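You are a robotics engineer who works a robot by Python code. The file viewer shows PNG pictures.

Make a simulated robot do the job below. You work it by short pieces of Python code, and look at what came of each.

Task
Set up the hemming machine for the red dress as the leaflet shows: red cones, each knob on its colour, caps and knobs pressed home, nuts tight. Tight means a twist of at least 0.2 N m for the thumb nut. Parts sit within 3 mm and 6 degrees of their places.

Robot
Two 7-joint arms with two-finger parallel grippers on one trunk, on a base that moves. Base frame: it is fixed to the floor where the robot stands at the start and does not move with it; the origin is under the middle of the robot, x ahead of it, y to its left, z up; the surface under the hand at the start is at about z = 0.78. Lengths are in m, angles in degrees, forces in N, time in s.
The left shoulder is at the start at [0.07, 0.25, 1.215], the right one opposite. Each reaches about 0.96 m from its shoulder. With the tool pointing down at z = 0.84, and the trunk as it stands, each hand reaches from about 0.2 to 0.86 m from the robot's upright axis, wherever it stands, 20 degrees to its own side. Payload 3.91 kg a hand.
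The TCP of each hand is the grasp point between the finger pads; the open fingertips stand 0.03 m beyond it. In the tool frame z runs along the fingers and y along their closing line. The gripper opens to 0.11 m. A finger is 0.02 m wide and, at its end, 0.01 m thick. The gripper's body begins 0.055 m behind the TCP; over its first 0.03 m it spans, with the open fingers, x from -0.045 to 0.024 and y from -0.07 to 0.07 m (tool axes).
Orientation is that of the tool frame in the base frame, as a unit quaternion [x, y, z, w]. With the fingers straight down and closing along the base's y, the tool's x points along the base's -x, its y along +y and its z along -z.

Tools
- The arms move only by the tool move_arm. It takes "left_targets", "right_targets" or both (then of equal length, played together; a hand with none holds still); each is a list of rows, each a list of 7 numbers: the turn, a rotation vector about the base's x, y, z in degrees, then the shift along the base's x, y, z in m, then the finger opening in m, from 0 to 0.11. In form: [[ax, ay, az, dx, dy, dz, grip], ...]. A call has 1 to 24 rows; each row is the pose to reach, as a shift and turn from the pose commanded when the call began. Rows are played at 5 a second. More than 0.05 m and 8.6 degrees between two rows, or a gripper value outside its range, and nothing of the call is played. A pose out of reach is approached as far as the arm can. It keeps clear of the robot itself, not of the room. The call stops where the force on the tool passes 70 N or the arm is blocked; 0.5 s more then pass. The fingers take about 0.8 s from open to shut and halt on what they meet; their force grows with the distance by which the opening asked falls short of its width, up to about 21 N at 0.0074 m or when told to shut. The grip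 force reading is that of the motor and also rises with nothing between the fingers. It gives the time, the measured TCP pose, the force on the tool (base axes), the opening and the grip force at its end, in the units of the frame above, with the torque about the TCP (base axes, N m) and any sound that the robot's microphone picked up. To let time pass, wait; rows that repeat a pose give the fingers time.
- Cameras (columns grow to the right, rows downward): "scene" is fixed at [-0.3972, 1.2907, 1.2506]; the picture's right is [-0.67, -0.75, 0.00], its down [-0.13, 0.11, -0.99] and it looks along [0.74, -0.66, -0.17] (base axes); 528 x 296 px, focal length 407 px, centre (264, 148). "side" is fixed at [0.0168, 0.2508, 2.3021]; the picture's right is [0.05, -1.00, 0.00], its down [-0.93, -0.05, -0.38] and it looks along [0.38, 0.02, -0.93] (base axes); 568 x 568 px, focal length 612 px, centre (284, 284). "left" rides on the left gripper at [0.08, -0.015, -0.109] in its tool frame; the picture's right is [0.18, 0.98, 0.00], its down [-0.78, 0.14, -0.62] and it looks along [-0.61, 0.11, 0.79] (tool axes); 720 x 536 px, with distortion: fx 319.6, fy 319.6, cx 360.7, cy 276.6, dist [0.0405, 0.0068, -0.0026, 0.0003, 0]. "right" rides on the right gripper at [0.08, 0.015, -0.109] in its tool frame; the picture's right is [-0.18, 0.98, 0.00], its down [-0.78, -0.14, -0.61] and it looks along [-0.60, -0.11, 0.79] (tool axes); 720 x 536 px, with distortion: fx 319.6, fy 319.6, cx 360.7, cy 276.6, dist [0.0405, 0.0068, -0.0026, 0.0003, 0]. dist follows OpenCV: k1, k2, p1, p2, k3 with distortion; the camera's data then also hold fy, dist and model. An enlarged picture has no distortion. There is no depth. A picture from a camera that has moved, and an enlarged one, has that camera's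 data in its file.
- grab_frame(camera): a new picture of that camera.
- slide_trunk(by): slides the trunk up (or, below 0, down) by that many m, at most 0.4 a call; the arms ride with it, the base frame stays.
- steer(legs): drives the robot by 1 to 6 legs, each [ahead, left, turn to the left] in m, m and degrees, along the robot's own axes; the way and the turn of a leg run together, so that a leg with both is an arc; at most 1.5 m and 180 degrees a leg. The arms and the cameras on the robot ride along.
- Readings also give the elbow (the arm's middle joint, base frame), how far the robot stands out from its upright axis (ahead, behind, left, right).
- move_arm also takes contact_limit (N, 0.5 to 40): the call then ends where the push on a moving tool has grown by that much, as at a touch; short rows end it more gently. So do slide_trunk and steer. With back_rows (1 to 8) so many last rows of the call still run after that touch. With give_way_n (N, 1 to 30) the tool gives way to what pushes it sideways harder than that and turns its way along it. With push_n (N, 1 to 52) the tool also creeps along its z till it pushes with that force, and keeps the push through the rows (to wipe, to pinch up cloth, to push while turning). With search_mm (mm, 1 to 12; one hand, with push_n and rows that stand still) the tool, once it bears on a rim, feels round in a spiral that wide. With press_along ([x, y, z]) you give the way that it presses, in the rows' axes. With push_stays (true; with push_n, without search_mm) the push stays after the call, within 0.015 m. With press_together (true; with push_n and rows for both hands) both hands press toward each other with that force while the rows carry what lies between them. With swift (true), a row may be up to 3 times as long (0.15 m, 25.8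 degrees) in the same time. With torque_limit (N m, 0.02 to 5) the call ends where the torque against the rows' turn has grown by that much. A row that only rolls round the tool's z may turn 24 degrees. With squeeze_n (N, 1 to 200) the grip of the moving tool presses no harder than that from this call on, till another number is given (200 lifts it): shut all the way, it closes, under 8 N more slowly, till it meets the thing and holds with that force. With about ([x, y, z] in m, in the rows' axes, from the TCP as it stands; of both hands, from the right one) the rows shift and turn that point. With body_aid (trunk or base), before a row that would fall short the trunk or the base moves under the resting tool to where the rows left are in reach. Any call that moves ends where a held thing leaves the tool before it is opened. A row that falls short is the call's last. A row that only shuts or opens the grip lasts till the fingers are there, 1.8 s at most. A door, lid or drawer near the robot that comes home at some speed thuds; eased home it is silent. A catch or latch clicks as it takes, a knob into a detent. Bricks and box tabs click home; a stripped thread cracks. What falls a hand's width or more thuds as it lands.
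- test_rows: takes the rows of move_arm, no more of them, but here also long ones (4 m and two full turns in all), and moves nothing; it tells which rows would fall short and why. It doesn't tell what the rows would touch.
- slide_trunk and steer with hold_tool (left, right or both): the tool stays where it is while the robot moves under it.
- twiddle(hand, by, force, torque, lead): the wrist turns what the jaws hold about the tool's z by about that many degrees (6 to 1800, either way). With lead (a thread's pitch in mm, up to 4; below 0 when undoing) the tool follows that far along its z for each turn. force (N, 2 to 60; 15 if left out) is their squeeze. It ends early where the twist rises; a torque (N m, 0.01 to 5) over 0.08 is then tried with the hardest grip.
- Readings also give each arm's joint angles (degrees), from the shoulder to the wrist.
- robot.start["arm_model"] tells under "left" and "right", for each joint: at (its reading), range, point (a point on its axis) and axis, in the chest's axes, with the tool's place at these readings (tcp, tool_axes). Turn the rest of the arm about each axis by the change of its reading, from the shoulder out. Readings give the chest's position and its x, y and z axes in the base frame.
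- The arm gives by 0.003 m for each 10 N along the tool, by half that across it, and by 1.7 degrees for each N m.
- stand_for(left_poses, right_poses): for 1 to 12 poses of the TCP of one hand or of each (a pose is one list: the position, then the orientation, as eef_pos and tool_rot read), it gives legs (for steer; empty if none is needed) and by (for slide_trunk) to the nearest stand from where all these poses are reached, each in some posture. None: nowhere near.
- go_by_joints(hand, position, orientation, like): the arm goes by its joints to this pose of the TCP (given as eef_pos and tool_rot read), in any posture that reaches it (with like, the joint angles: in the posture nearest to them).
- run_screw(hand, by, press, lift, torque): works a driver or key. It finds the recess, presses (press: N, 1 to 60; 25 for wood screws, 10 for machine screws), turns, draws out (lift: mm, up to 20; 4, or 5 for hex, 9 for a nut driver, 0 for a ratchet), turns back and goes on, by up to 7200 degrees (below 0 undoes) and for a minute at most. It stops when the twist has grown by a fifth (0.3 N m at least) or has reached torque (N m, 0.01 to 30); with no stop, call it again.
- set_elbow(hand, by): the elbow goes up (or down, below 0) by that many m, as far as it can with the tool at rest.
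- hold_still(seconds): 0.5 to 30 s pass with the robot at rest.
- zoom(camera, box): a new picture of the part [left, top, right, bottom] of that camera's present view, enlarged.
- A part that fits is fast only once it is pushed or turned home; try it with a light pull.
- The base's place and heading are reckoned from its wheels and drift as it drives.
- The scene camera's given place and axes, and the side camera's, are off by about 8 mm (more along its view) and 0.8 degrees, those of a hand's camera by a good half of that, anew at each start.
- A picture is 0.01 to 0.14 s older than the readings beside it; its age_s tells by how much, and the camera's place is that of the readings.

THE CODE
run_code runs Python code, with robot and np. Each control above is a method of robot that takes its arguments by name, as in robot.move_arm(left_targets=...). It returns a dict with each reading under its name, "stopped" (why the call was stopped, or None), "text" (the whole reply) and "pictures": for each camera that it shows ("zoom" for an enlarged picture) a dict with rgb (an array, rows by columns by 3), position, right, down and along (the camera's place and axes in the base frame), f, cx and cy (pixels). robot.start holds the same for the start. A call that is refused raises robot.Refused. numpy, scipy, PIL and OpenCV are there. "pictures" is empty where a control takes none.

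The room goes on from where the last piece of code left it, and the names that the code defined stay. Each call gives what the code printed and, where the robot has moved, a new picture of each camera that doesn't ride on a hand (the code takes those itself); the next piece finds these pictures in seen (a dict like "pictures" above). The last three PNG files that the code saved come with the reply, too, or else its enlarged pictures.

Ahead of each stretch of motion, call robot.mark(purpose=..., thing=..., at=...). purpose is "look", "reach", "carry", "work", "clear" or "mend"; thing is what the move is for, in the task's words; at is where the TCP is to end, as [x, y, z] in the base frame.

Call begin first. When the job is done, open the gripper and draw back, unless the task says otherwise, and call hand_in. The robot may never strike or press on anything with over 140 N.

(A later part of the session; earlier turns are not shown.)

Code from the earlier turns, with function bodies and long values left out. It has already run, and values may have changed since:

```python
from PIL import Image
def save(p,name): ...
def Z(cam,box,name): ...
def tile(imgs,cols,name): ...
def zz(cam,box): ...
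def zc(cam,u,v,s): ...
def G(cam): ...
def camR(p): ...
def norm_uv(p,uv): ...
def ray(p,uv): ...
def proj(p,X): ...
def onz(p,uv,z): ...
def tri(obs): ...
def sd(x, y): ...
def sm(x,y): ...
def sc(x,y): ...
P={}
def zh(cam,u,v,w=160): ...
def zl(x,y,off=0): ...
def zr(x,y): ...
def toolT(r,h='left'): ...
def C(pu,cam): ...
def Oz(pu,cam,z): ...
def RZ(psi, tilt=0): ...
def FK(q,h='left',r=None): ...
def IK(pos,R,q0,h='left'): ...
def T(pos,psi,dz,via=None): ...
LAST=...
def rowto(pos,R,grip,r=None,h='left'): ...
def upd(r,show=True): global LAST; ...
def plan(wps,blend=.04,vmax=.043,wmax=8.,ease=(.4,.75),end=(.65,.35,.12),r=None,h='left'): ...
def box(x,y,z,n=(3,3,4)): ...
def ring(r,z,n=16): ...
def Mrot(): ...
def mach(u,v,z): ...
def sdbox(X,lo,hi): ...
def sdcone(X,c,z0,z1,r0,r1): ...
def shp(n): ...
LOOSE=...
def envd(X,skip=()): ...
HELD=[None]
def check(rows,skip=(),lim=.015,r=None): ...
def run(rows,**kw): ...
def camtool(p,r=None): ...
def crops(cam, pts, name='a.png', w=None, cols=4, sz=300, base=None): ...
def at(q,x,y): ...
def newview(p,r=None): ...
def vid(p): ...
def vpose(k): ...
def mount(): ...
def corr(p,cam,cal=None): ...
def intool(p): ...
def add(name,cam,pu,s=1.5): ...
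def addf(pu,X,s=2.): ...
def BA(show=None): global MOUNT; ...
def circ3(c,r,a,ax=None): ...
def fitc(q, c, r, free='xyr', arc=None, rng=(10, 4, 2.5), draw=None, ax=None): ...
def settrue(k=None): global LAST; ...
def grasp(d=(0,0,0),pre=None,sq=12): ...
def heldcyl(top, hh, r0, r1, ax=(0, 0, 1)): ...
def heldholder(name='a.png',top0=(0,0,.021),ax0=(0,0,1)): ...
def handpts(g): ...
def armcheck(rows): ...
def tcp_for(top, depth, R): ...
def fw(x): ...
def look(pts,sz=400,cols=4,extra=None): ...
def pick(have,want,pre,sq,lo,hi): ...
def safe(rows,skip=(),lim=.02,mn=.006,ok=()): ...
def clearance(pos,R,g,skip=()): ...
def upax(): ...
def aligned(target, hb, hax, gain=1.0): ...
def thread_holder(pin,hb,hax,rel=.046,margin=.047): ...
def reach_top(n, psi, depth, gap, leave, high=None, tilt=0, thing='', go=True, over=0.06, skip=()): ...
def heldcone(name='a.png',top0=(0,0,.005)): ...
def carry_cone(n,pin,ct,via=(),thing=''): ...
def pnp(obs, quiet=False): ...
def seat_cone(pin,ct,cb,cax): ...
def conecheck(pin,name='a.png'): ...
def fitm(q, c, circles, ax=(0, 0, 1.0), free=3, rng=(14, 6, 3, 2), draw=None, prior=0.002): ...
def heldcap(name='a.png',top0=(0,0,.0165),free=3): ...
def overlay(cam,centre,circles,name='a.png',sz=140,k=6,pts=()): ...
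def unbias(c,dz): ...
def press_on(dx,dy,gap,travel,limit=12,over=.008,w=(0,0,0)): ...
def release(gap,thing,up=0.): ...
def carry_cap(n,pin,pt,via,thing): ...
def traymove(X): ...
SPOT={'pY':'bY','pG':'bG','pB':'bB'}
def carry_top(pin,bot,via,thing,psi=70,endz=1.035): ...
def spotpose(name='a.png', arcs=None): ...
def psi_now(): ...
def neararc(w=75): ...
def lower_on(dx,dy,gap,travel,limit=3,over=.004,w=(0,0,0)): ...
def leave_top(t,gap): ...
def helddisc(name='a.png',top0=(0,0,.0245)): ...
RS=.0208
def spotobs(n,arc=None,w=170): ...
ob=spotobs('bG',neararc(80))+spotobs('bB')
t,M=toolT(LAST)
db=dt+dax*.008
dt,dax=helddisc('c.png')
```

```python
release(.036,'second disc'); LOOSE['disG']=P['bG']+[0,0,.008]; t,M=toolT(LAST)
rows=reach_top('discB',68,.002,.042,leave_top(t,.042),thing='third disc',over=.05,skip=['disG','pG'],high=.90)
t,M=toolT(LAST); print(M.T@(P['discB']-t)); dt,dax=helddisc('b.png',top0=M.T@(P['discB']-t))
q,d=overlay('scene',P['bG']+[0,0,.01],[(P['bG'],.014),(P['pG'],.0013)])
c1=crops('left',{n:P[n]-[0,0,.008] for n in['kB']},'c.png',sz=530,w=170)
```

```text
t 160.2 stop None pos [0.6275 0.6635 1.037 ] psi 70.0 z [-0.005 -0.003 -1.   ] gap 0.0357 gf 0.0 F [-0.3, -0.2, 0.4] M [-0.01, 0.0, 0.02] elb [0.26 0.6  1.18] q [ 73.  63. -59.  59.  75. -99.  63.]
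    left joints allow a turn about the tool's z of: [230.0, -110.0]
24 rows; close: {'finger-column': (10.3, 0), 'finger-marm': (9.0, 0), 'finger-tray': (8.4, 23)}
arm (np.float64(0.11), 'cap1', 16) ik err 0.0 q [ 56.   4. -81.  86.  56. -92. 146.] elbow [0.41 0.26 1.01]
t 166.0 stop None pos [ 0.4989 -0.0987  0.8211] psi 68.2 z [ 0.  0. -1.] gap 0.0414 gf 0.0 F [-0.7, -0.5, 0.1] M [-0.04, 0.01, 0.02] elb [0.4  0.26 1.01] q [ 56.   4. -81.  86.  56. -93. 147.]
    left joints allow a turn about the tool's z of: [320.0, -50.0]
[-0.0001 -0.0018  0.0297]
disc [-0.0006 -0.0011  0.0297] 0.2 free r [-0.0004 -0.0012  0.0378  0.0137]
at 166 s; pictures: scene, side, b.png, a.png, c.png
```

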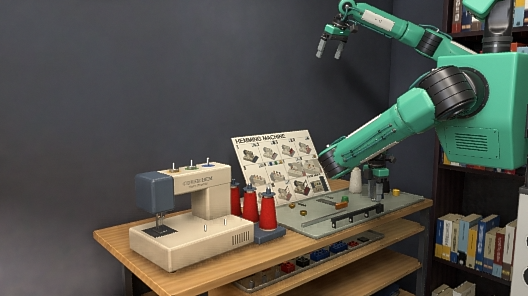

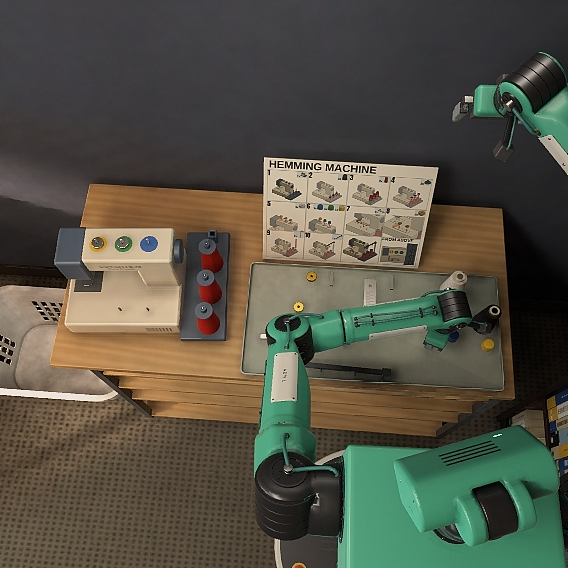

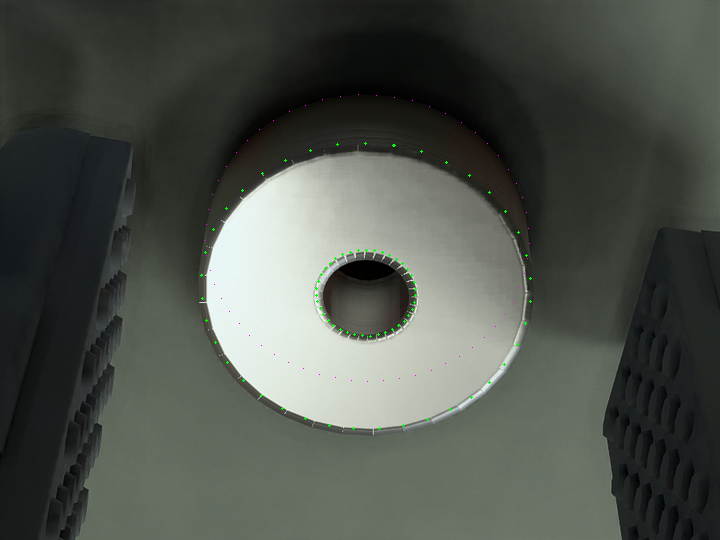

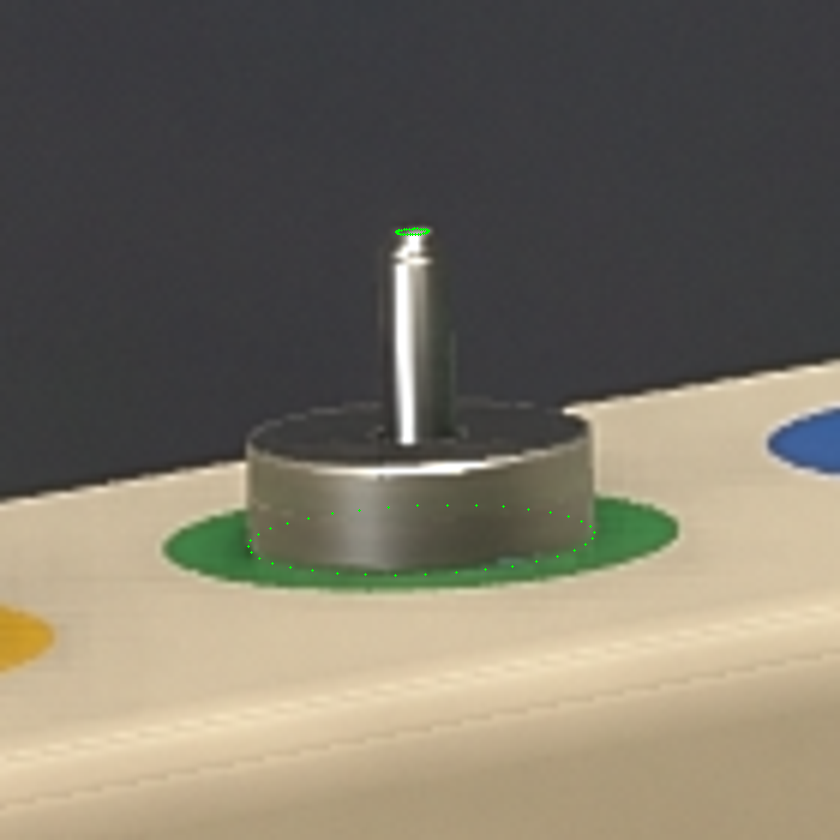

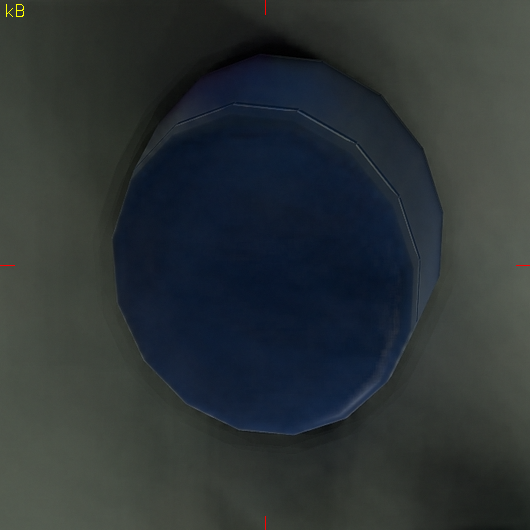

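```python
pick(dt,[0,0,.0242],.036,200,.024,.031); LOOSE.pop('discB'); HELD[0]=np.vstack([ring(.014,.0325),ring(.014,.024)])
def carry_top(pin,bot,via,thing,psi=70,endz=1.036):
    t,M=toolT(LAST); tgt=P[pin]+[0,0,.008+bot]
    rows=plan([(t+[0,0,.08],None,None,.06)]+list(via)+[(np.r_[tgt[0]-.03,.47,tgt[2]+.025],RZ(psi),None,.06),(tgt+[0,-.005,.024],None,None,.02),(tgt,)],end=(.65,.35,.15,.05) )
    if len(rows)>24: rows=plan([(t+[0,0,.08],None,None,.06)]+list(via)+[(np.r_[tgt[0]-.03,.47,tgt[2]+.025],RZ(psi),None,.06),(tgt+[0,-.005,.024],None,None,.02),(tgt,)],vmax=.049,ease=(.6,),end=(.6,.25))
    safe(rows,ok=[pin]); armcheck(rows)
    robot.mark(purpose='carry',thing=thing,at=[*P[pin][:2],endz]); run(rows)
carry_top('pB',.0335,[(np.array([.51,.06,.95]),None,None,.12)],'third disc')
def discpose(pin,others=()):
    global dt,dax
    dt,dax=helddisc('c.png'); ob=spotobs(SPOT[pin],neararc(85))
    for n in others: ob+=spotobs(n)
    pnp(ob); t,M=toolT(LAST); db=dt+dax*.008; print('bottom - tip',(t+M@db-P[pin])*1000, M@dax)
    overlay('scene',P[pin]+[0,0,.003],[(t+M@db,.014),(P[pin],.0013),(P[pin]-[0,0,.01],.003)])
discpose('pB')
```

```text
t 166.8 stop None pos [ 0.4995 -0.0991  0.8175] psi 68.1 z [-0.001 -0.003 -1.   ] gap 0.0264 gf 20.5 F [-1.9, -0.8, 5.7] M [0.01, 0.02, -0.02] elb [0.4  0.26 1.01] q [ 56.   4. -82.  86.  56. -92. 146.]
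    left joints allow a turn about the tool's z of: [320.0, -50.0]
23 rows; close: {'finger-tray': (10.7, 0), 'held-tray': (8.2, 0), 'held-pB': (14.2, 22), 'finger-pB': (15.4, 22)}
arm (np.float64(0.113), 'cap1', 5) ik err 0.0 q [  74.   62.  -58.   68.   76. -103.   72.] elbow [0.27 0.59 1.18]
t 172.4 stop None pos [0.6334 0.6037 1.065 ] psi 70.0 z [ 0.003  0.002 -1.   ] gap 0.0264 gf 21.2 F [0.0, 0.4, 0.2] M [0.02, -0.02, 0.01] elb [0.26 0.6  1.19] q [  76.   63.  -63.   68.   78. -101.   73.]
    left joints allow a turn about the tool's z of: [240.0, -100.0]
disc [ 0.0011 -0.0002  0.0245] 0.48 free r [ 0.0014 -0.0001  0.0326  0.0136]
bB [-0.23 -0.35  0.  ] r 20.99 0.23 57
pnp [ 0.   -0.01 -0.  ] [ 0.3  1.  -1.3] res mm [0.03 0.03 0.03 0.03]
bottom - tip [ 2.7604 -0.4687  3.4511] [ 0.0037  0.0025 -1.    ]
at 172 s; pictures: scene, side, c.png, a.png
```

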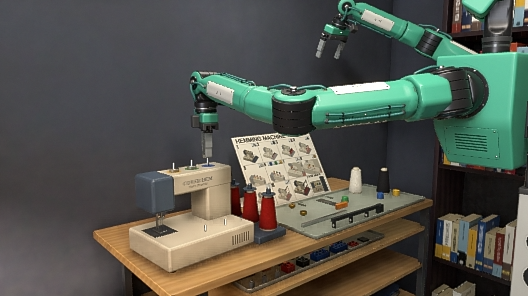

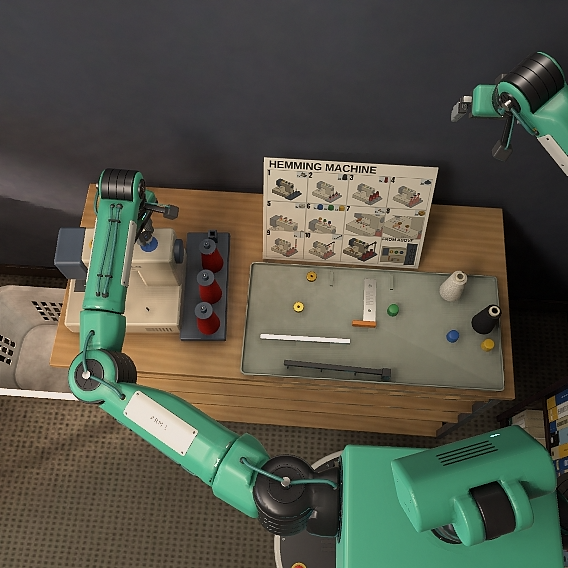

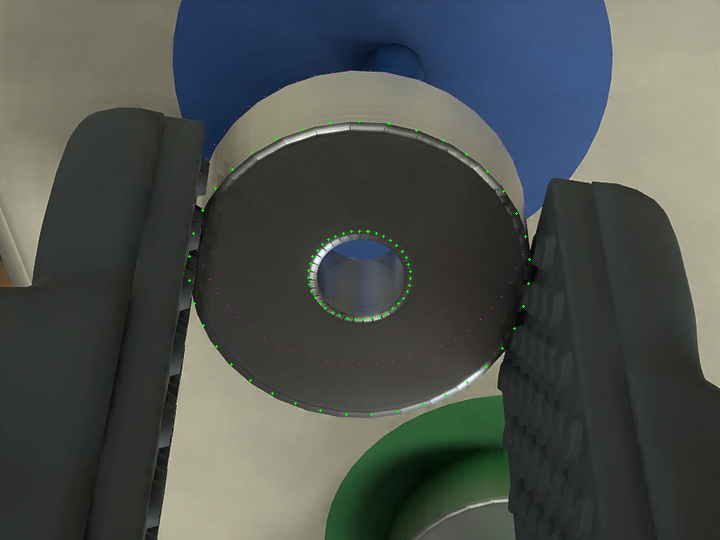

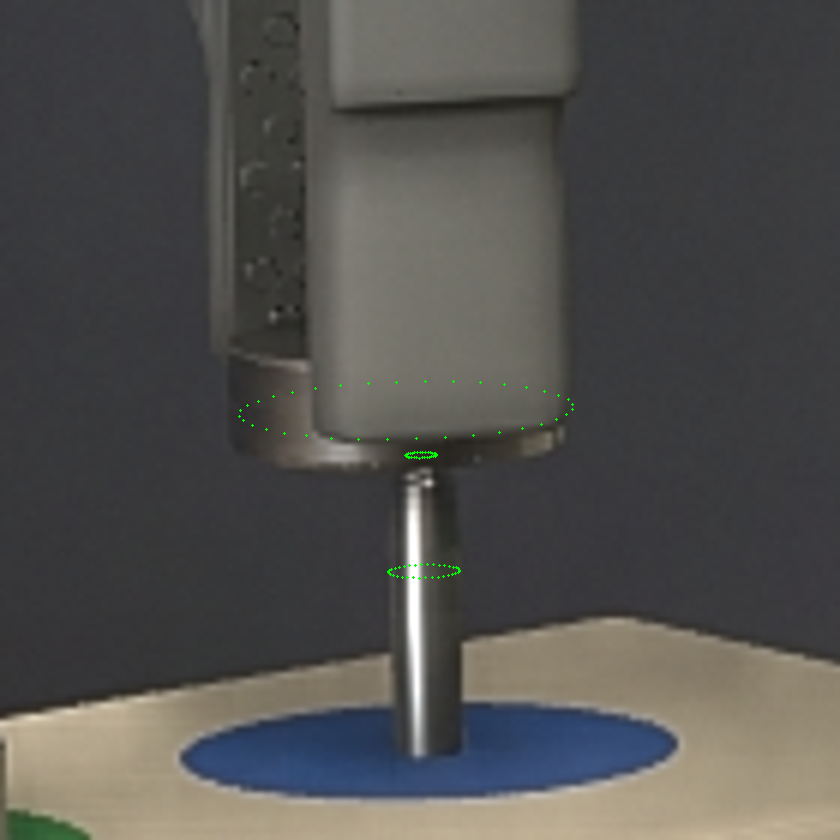

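```python
run([[0,0,0,-.0018,-.0003,.0003,0],[0,0,0,-.0028,-.0005,.0003,0]])
def discpose(pin,others=(),z=.0245):
    global dt,dax
    dt,dax=helddisc('c.png',top0=(0,0,z)); ob=spotobs(SPOT[pin],neararc(85))
    for n in others: ob+=spotobs(n)
    pnp(ob); t,M=toolT(LAST); db=dt+dax*.008; print('bottom - tip',(t+M@db-P[pin])*1000, M@dax)
    overlay('scene',P[pin]+[0,0,.003],[(t+M@db,.014),(P[pin],.0013),(P[pin]-[0,0,.01],.003)])
discpose('pB',z=.0262)
```

```text
t 173.1 stop None pos [0.6296 0.6029 1.0671] psi 70.0 z [ 0.003  0.002 -1.   ] gap 0.0264 gf 20.8 F [-0.4, 0.5, -0.2] M [0.0, -0.01, 0.01] elb [0.26 0.6  1.19] q [  76.   64.  -63.   69.   78. -101.   73.]
    left joints allow a turn about the tool's z of: [240.0, -100.0]
disc [0.0003 0.     0.0262] 0.46 free r [0.0004 0.     0.0343 0.0138]
bB [-0.7  -0.59  0.  ] r 20.95 0.19 57
pnp [ 0.   -0.01 -0.  ] [ 0.8  1.  -1. ] res mm [0.03 0.03 0.03 0.03]
bottom - tip [-0.3349  0.1468  3.2575] [ 0.0034  0.0026 -1.    ]
at 173 s; pictures: scene, side, c.png, a.png
```

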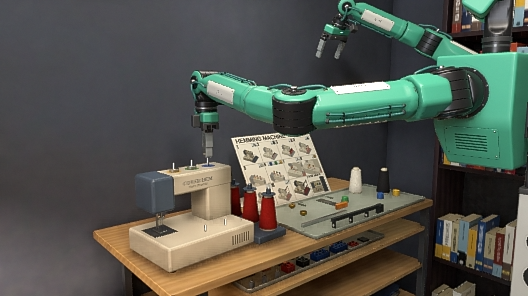

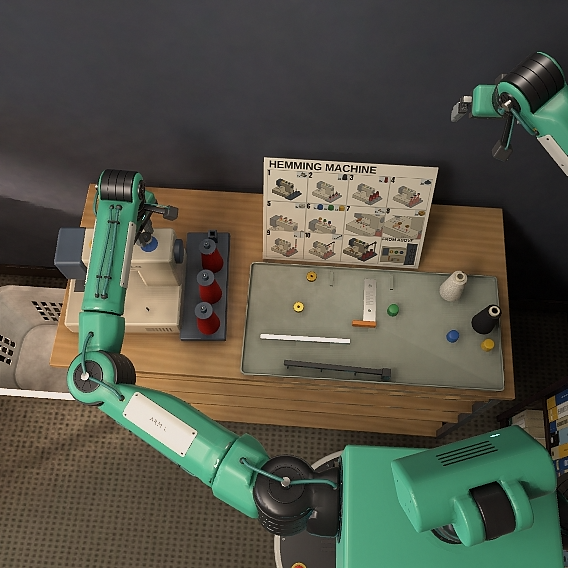

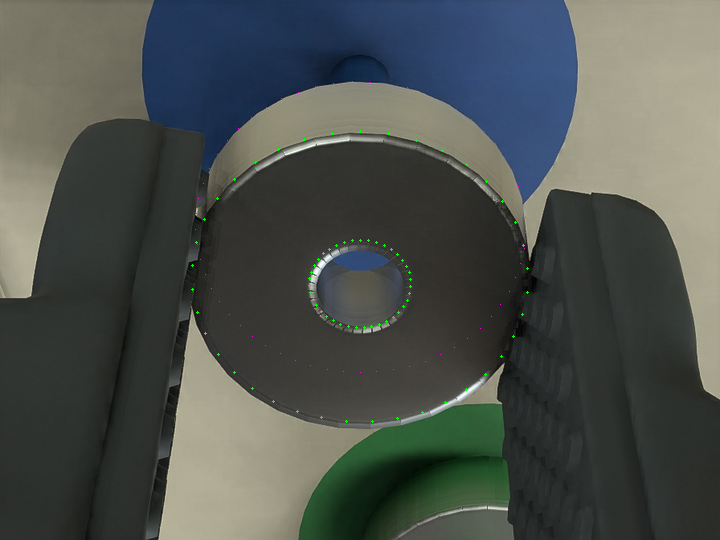

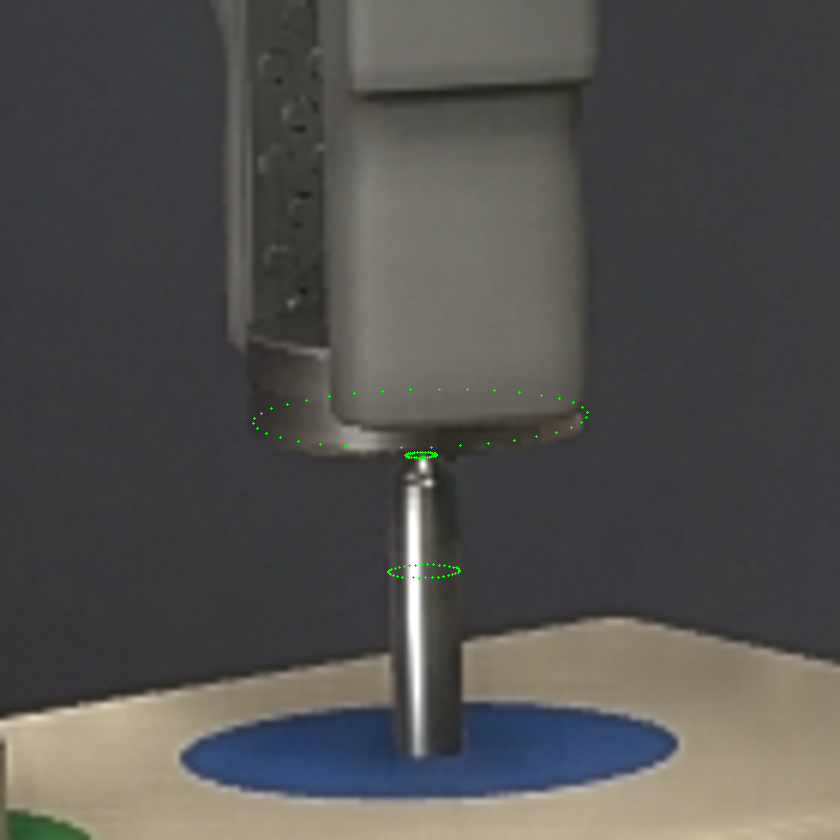

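```python
r=lower_on(0,-.0004,.0024,.0257,limit=6,over=.002)
t,M=toolT(LAST); print('disc bottom z',t[2]-.0345)
assert t[2]-.0345<1.008
release(.036,'third disc'); LOOSE['disB']=P['bB']+[0,0,.008]; t,M=toolT(LAST)
rows=reach_top('kG',70,.013,.046,leave_top(t,.046),thing='green knob',over=.05,skip=['disB','pB'],high=.91)
t,M=toolT(LAST); k0=M.T@(P['kG']-t); print(k0)
u,v=proj(intool(G('left')),k0+[0,0,.01])[0]; KP=zh('left',u,v,130); save(KP,'b.png')
q,d=overlay('scene',P['bB']+[0,0,.01],[(P['bB'],.014),(P['pB'],.0013)])
q,d=overlay('scene',P['kY']-[0,0,.01],[(P['kY']-[0,0,.0226],.015),(P['kY'],.013)],'c.png',sz=100,k=8)
```

```text
t 175.2 stop None pos [0.631  0.6032 1.0389] psi 70.0 z [ 0.005  0.003 -1.   ] gap 0.0264 gf 21.0 F [2.6, 0.1, 0.8] M [0.01, -0.06, -0.04] elb [0.26 0.6  1.18] q [ 73.  64. -63.  70.  79. -98.  73.]
    left joints allow a turn about the tool's z of: [240.0, -100.0]
disc bottom z 1.0044
t 175.8 stop None pos [0.6286 0.6041 1.0395] psi 70.0 z [ 0.005  0.003 -1.   ] gap 0.0359 gf 0.1 F [0.3, -0.1, 1.0] M [0.02, -0.01, 0.01] elb [0.26 0.6  1.18] q [ 73.  64. -63.  70.  79. -98.  73.]
    left joints allow a turn about the tool's z of: [240.0, -100.0]
20 rows; close: {'finger-column': (11.6, 0), 'finger-marm': (11.6, 0), 'finger-tray': (11.5, 19)}
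arm (np.float64(0.116), 'cap1', 14) ik err 0.0 q [ 60.  15. -80.  85.  61. -89. 137.] elbow [0.41 0.33 1.03]
t 181.0 stop None pos [0.5739 0.0003 0.8236] psi 70.0 z [ 0.002  0.004 -1.   ] gap 0.046 gf 0.0 F [-0.8, 0.1, -0.8] M [0.01, 0.02, -0.05] elb [0.41 0.33 1.03] q [ 60.  15. -80.  85.  61. -89. 137.]
    left joints allow a turn about the tool's z of: [310.0, -70.0]
[0.0016 0.0023 0.0181]
at 181 s; pictures: scene, side, b.png, a.png, c.png
```

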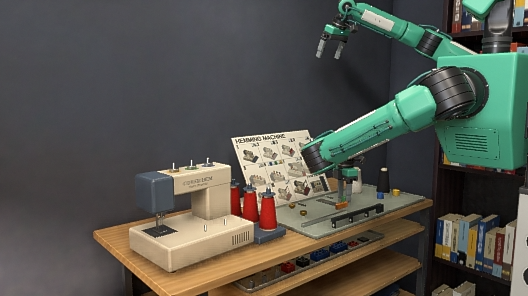

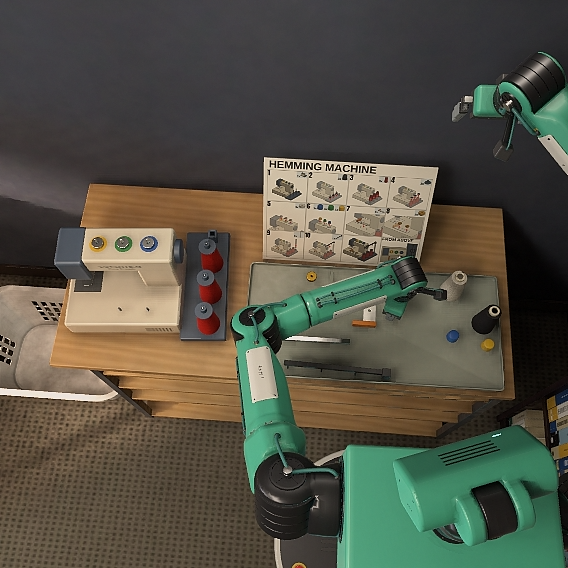

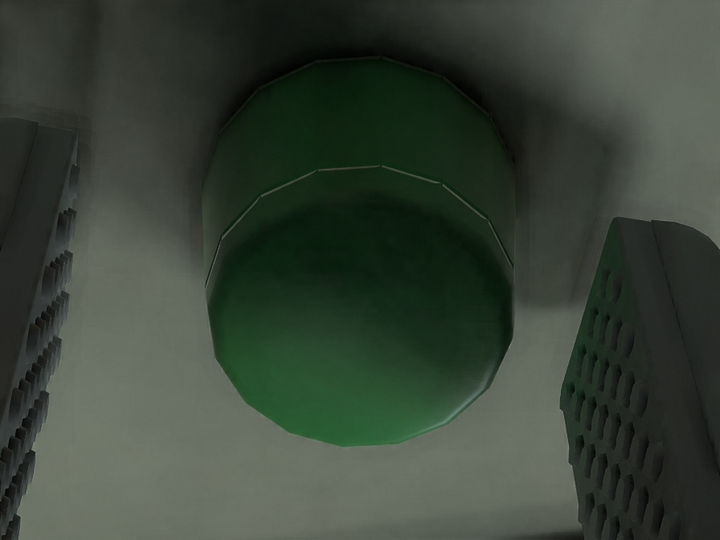

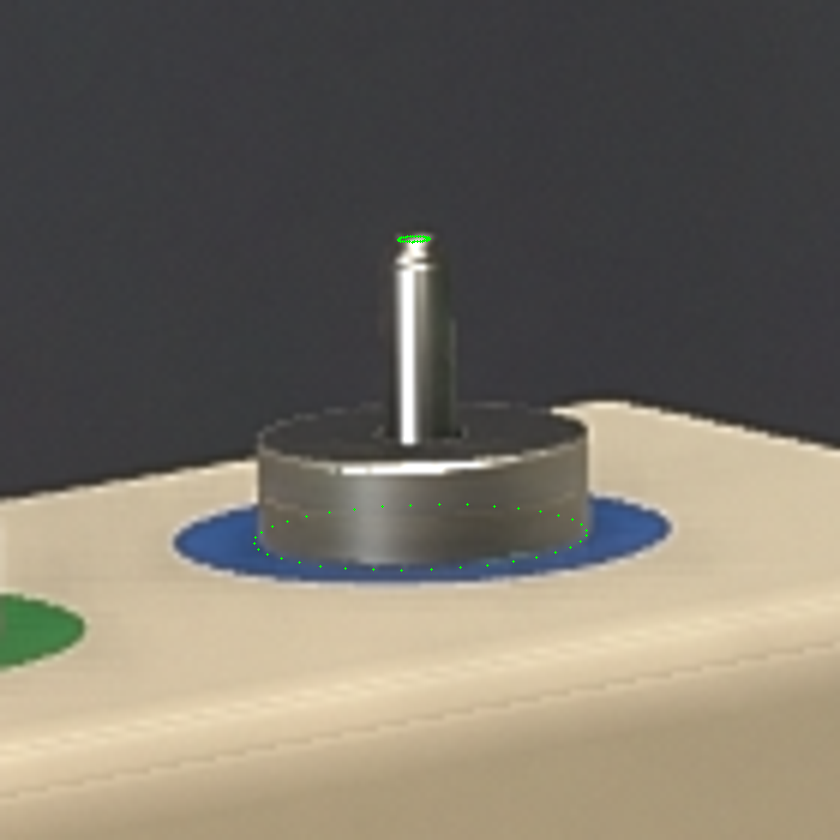

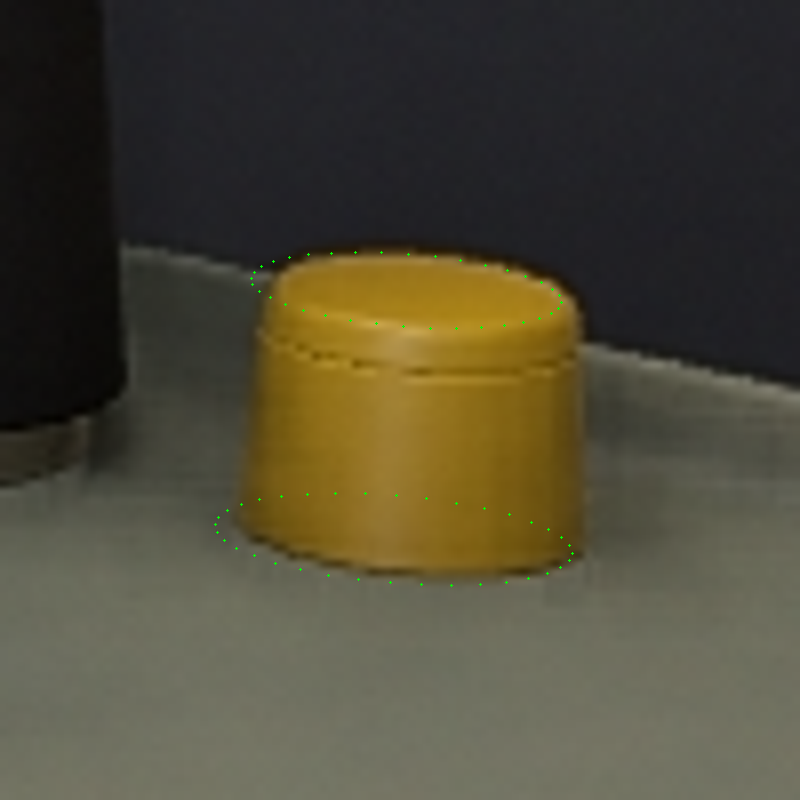

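```python
q=intool(KP); d=KP['rgb'].copy()
a,e,_=fitc(q,[.0016,.0023,.0406],.0146,'xy',arc=[(-75,75)],rng=(25,10,4)); a,e,_=fitc(q,a[:3],.0146,'xyr',arc=[(-85,85)],rng=(5,3),draw=d); print('bottom',a,e)
b,e,_=fitc(q,a[:3]-[0,0,.0175],.0133,'z',arc=[(-70,70)],rng=(16,6,3)); b,e,_=fitc(q,b[:3],.0133,'zr',arc=[(-80,80)],rng=(5,3),draw=d); print('seam',b,e)
c,e,_=fitc(q,a[:3]-[0,0,.0213],.0127,'zr',arc=[(110,250)],rng=(16,6,3),draw=d); print('top',c,e)
Image.fromarray(d).save('a.png')
```

```text
bottom [0.0013 0.0024 0.0406 0.0146] 0.48
seam [0.0013 0.0024 0.0225 0.0132] 0.63
top [0.0013 0.0024 0.0194 0.0127] 0.5
at 181 s; pictures: a.png
```

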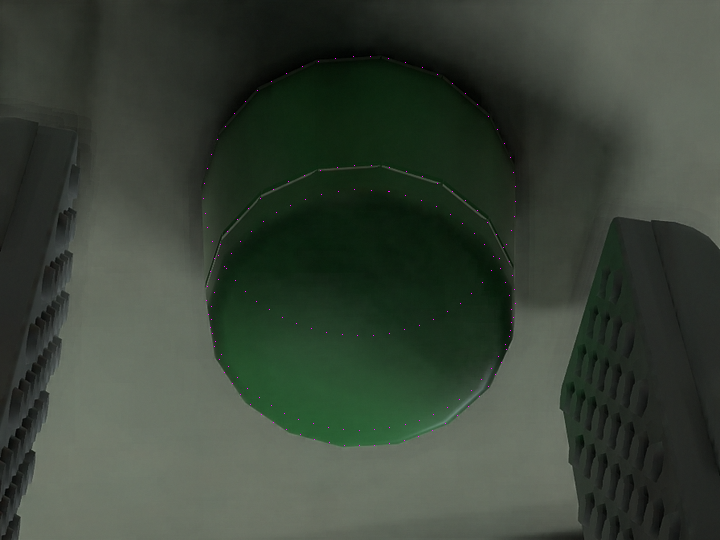

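```python
def heldknob(name='c.png',bot0=(0,0,.036),ax=(0,0,1.),free=3):
    ax=np.array(ax,float); u,v=proj(intool(G('left')),np.array(bot0)-ax*.012)[0]; p=zh('left',u,v,130); q=intool(p); d=p['rgb'].copy()
    a,e,_=fitc(q,np.array(bot0)-ax*.0212,.0127,'xy',arc=[(110,250)],rng=(30,12,4),ax=ax)
    c,ax,e=fitm(q,a[:3]+ax*.0212,[(0,.0146,[(-70,70)]),(-.0181,.0132,[(-70,70)]),(-.0212,.0127,[(110,250)])],ax=ax,free=free,draw=d,rng=(9,5,3),prior=.0015)
    Image.fromarray(d).save(name); print('knob',c,ax,e); return c,ax
def knobpose(pin,others=(),bot0=(0,0,.036),ax=(0,0,1.)):
    global kb,kax
    kb,kax=heldknob('c.png',bot0,ax,5); ob=spotobs(SPOT[pin],neararc(80))
    for n in others: ob+=spotobs(n,neararc(130))
    pnp(ob); t,M=toolT(LAST); print('bottom - tip',(t+M@kb-P[pin])*1000, M@kax)
    overlay('scene',P[pin]+[0,0,.003],[(t+M@kb,.0146),(P[pin],.0013),(P[pin]-[0,0,.01],.003)])
kb,kax=heldknob(bot0=[.0013,.0024,.0406])
pick(kb,[0,0,.0358],.038,200,.024,.032); LOOSE.pop('kG'); HELD[0]=np.vstack([ring(.0146,.037),ring(.013,.015)])
carry_top('pG',.0375,[(np.array([.57,.15,.96]),None,None,.12)],'green knob',endz=1.047)
knobpose('pG',['bB'])
```

```text
knob [0.0014 0.0023 0.0404] [0. 0. 1.] (0.53, 139, 141)
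t 181.6 stop None pos [ 0.5721 -0.0011  0.82  ] psi 69.9 z [-0.001  0.004 -1.   ] gap 0.0266 gf 21.3 F [-0.2, 0.4, 3.9] M [0.06, 0.03, -0.05] elb [0.41 0.33 1.03] q [ 60.  15. -80.  85.  60. -89. 138.]
    left joints allow a turn about the tool's z of: [310.0, -70.0]
22 rows; close: {'finger-tray': (13.2, 0), 'held-tray': (6.2, 0), 'held-pG': (14.4, 21), 'finger-pG': (18.6, 21)}
arm (np.float64(0.121), 'cap1', 3) ik err 0.0 q [  78.   63.  -63.   58.   76. -102.   63.] elbow [0.27 0.6  1.2 ]
t 186.9 stop None pos [0.6248 0.663  1.0723] psi 70.0 z [-0.001 -0.006 -1.   ] gap 0.0266 gf 21.4 F [0.1, 0.6, 0.5] M [0.02, -0.01, 0.03] elb [0.26 0.6  1.19] q [  77.   63.  -60.   60.   76. -102.   63.]
    left joints allow a turn about the tool's z of: [230.0, -110.0]
knob [0.0007 0.0001 0.037 ] [0.0095 0.0013 1.    ] (0.83, 132, 141)
bG [-0.55  0.01  0.  ] r 21.00 0.23 54
bB [-0.58 -0.31  0.  ] r 21.02 0.24 87
pnp [0.09 0.02 0.04] [ 0.7  0.4 -1.2] res mm [0.08 0.07 0.02 0.12 0.08 0.08 0.12 0.04]
bottom - tip [-2.4537 -1.4065  6.2315] [-0.0059 -0.0117 -0.9999]
at 187 s; pictures: scene, side, c.png, a.png
```

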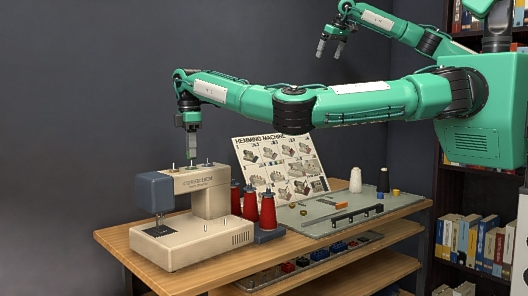

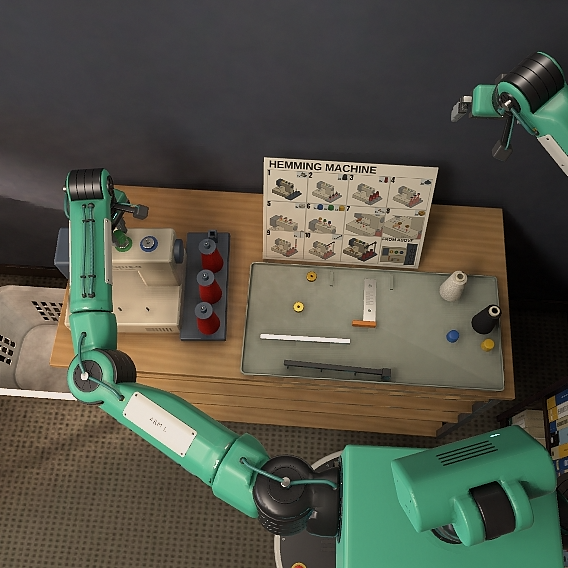

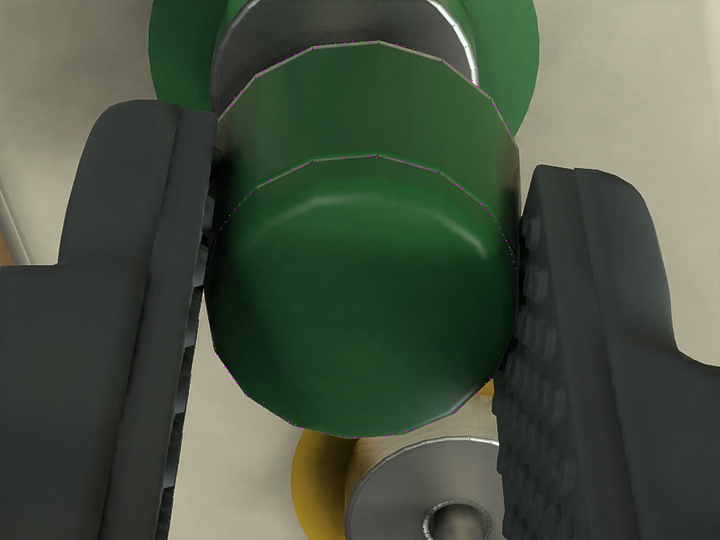

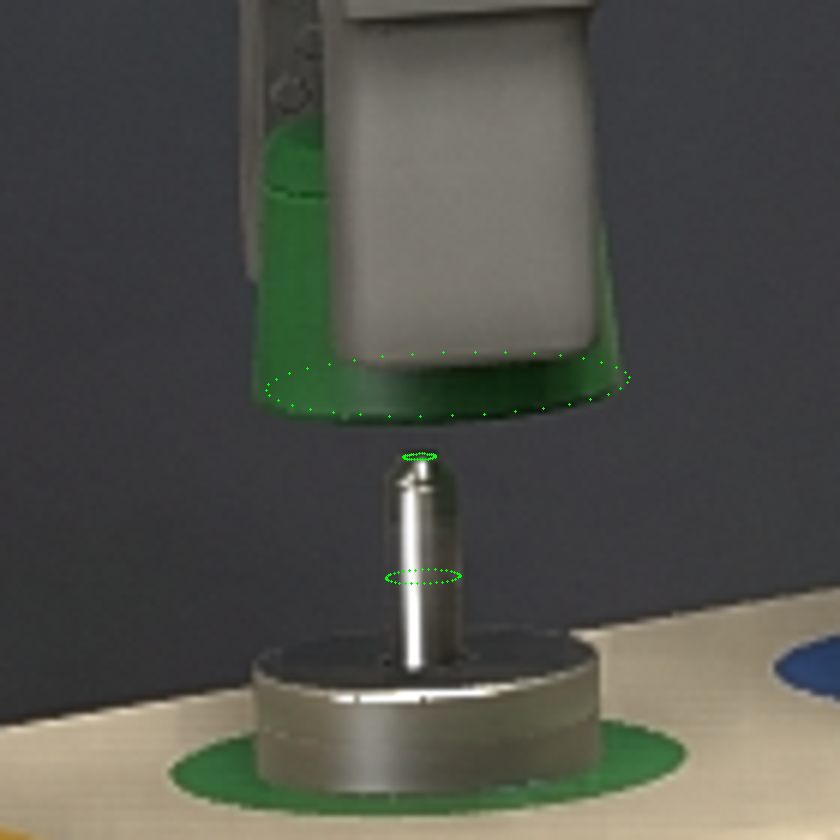

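```python
run([[0,0,0,.0015,.0004,-.0015,0],[0,0,0,.0022,.0006,-.003,0]])
knobpose('pG',['bB'],kb)
```

```text
t 187.8 stop None pos [0.6269 0.6649 1.0685] psi 70.0 z [-0.001 -0.006 -1.   ] gap 0.0266 gf 21.1 F [-0.3, 0.6, -0.8] M [0.0, -0.01, 0.02] elb [0.26 0.6  1.19] q [  77.   63.  -60.   59.   76. -102.   63.]
    left joints allow a turn about the tool's z of: [230.0, -110.0]
knob [0.0003 0.0001 0.0374] [0.0043 0.0003 1.    ] (0.9, 132, 141)
bG [-0.63  0.67  0.  ] r 20.88 0.15 54
bB [-0.73  0.71  0.  ] r 20.89 0.21 87
pnp [0.05 0.02 0.06] [ 0.7 -0.7 -0.2] res mm [0.1  0.08 0.02 0.13 0.08 0.08 0.12 0.03]
bottom - tip [-0.2239 -0.7645  2.9852] [-0.0028 -0.0084 -1.    ]
at 188 s; pictures: scene, side, c.png, a.png
```

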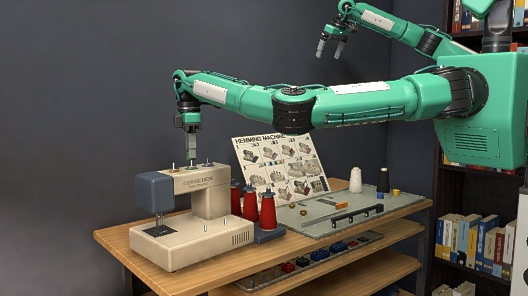

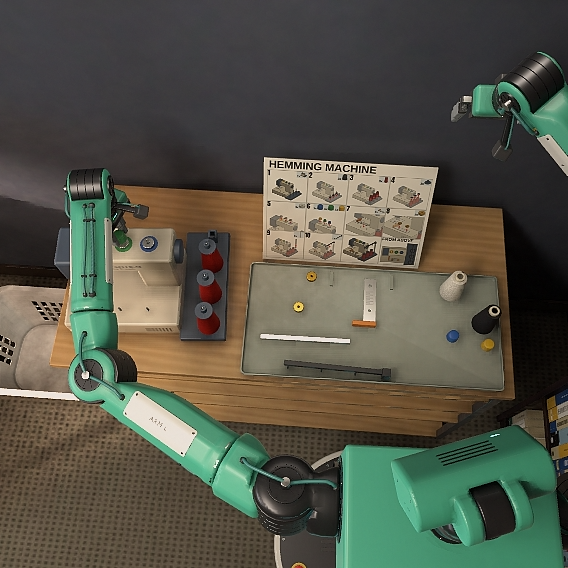

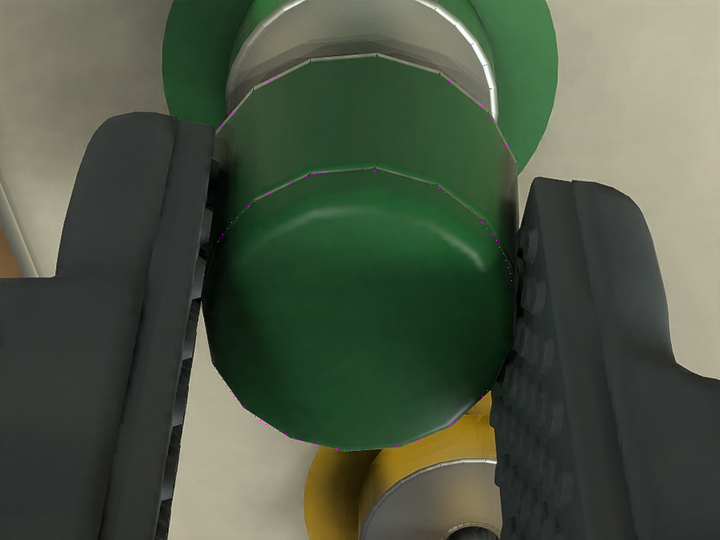

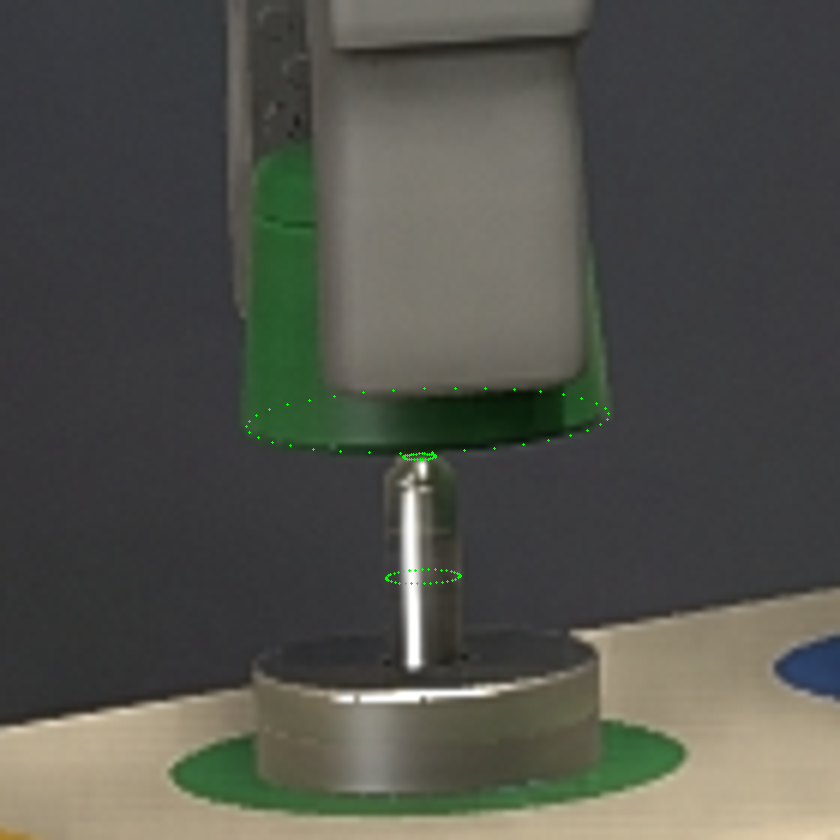

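```python
def press_knob(dx,dy,gap,pin,thing):
    r=run([[0,0,0,dx,dy,-z,0] for z in(gap*.4,gap,gap+.003,gap+.007)],contact_limit=6)
    assert r['stopped'] is None
    robot.mark(purpose='work',thing=thing,at=[*P[pin][:2],1.048])
    r=run([[0,0,0,0,0,-z,0] for z in np.arange(.004,.0245,.004)],contact_limit=15)
    overlay('scene',P[pin]+[0,0,-.01],[(P[SPOT[pin]]+[0,0,.0082],.0146),(P[SPOT[pin]],.014)])
    return 'snap' in r['text'] or 'click' in r['text']
print(press_knob(.0001,.0005,.0028,'pG','green knob'))
```

```text
t 189.0 stop None pos [0.6273 0.6645 1.0574] psi 70.0 z [-0.001 -0.006 -1.   ] gap 0.0266 gf 21.1 F [0.4, 0.8, 0.0] M [-0.01, 0.01, 0.01] elb [0.26 0.6  1.19] q [  77.   63.  -63.   59.   77. -100.   63.]
    left joints allow a turn about the tool's z of: [230.0, -110.0]
t 190.7 stop stopped in row 6 (left hand): the force on the tool changed by as much as was asked; the commanded pose now lies on the row's line, as far along as the tool got pos [0.6266 0.6648 1.0502] psi 70.0 z [ 0.001 -0.004 -1.   ] gap 0.0266 gf 21.0 F [-1.5, -0.1, 1.3] M [-0.01, -0.02, 0.04] elb [0.26 0.6  1.19] q [ 76.  63. -63.  59.  77. -99.  63.]
    left joints allow a turn about the tool's z of: [230.0, -110.0] | heard: snap | stopped in row 6 (left hand): the force on the tool changed by as much as was asked; the commanded pose now lies on the row's line, as far along as the tool got
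True
at 191 s; pictures: scene, side, a.png
```

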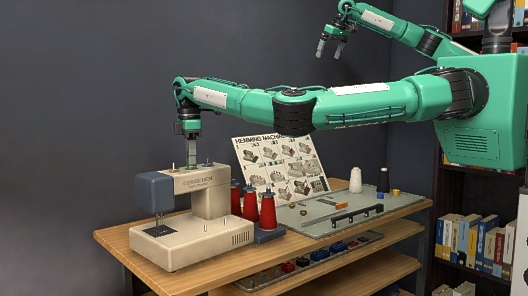

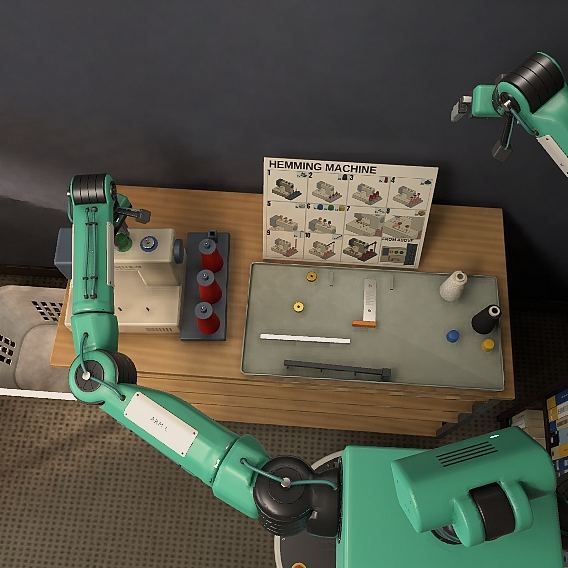

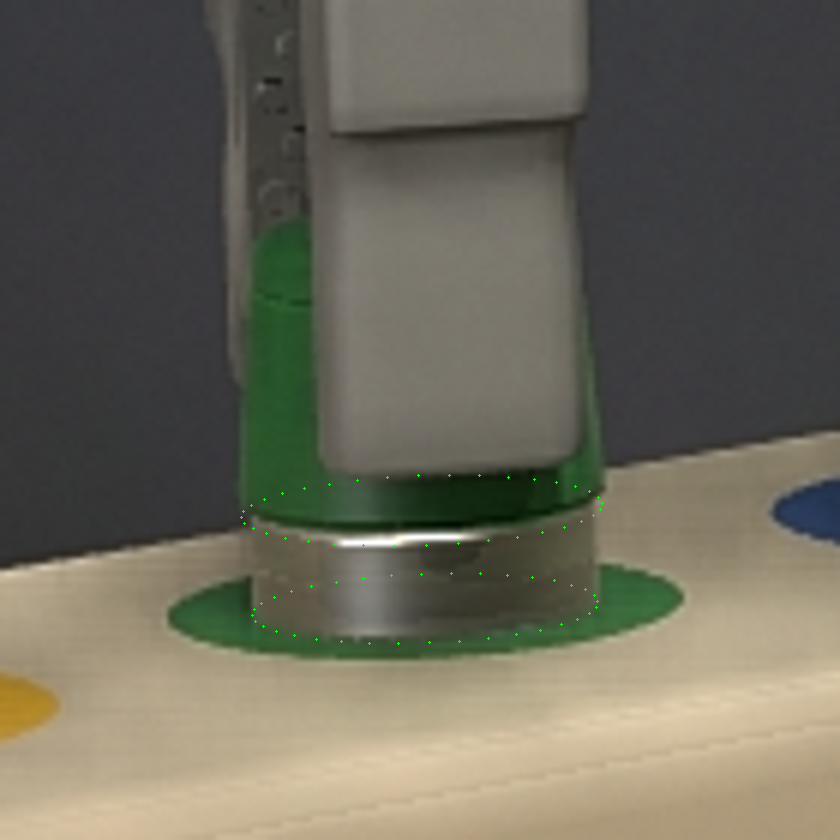

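```python
release(.038,'green knob'); LOOSE['kGp']=P['bG']+[0,0,.031]; t,M=toolT(LAST)
def leave_top(t,gap): return [(t+[0,0,.04],None,None,.02),(np.r_[t[0]-.02,min(t[1]-.06,.56),1.09],None,gap,.05),(np.r_[t[0]-.06,.40,1.04],None,gap,.08)]
def reach_top(n,psi,depth,gap,leave,high=None,tilt=0,thing='',go=True,over=.06,skip=()):
    t,M=toolT(LAST); Rg=RZ(psi,tilt); g=tcp_for(P[n],depth,Rg); last=leave[-1][0]
    dirn=(last-g)*[1,1,0]; L=np.linalg.norm(dirn); dirn/=L
    wps=list(leave)+[(np.r_[(g+dirn*min(.07,L/3))[:2],high or g[2]+over+.02],Rg,gap,.05),(g+[0,0,over],Rg,gap,.03),(g,)]
    rows=plan(wps)
    if len(rows)>24: rows=plan(wps,vmax=.049,wmax=8.5,ease=(.6,),end=(.6,.25))
    safe(rows,skip=[n,*skip],mn=.004); armcheck(rows)
    if go: robot.mark(purpose='reach',thing=thing,at=g.tolist()); run(rows)
    return rows
rows=reach_top('kB',66,.015,.046,leave_top(t,.046),thing='blue knob',over=.05,skip=['kGp','pG'],high=.91)
t,M=toolT(LAST); k0=M.T@(P['kB']-[0,0,.0226]-t); print(k0); kb,kax=heldknob('b.png',bot0=k0)
q,d=overlay('scene',P['bG']+[0,0,.015],[(P['bG'],.014),(P['bG']+[0,0,.0082],.0146)])
```

```text
t 191.6 stop None pos [0.6269 0.6655 1.0491] psi 70.0 z [ 0.001 -0.004 -1.   ] gap 0.0375 gf 0.0 F [0.6, 0.1, -0.2] M [-0.05, -0.03, 0.02] elb [0.26 0.6  1.19] q [ 76.  63. -63.  59.  77. -99.  63.]
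    left joints allow a turn about the tool's z of: [230.0, -110.0]
21 rows; close: {'finger-disG': (16.3, 0), 'body-coneK': (14.8, 20), 'finger-tray': (9.6, 20)}
arm (np.float64(0.082), 'coneK', 20) ik err 0.0 q [ 60.  -3. -85.  77.  59. -89. 145.] elbow [0.42 0.21 1.03]
t 196.8 stop None pos [ 0.5088 -0.1521  0.8222] psi 65.9 z [ 0.  0. -1.] gap 0.0458 gf 0.1 F [-0.9, 0.4, -0.7] M [0.02, 0.01, 0.0] elb [0.41 0.21 1.03] q [ 60.  -3. -85.  77.  59. -89. 145.]
    left joints allow a turn about the tool's z of: [320.0, -40.0]
[0.     0.001  0.0392]
knob [0.0004 0.0006 0.0386] [0. 0. 1.] (0.54, 141, 141)
at 197 s; pictures: scene, side, b.png, a.png
```

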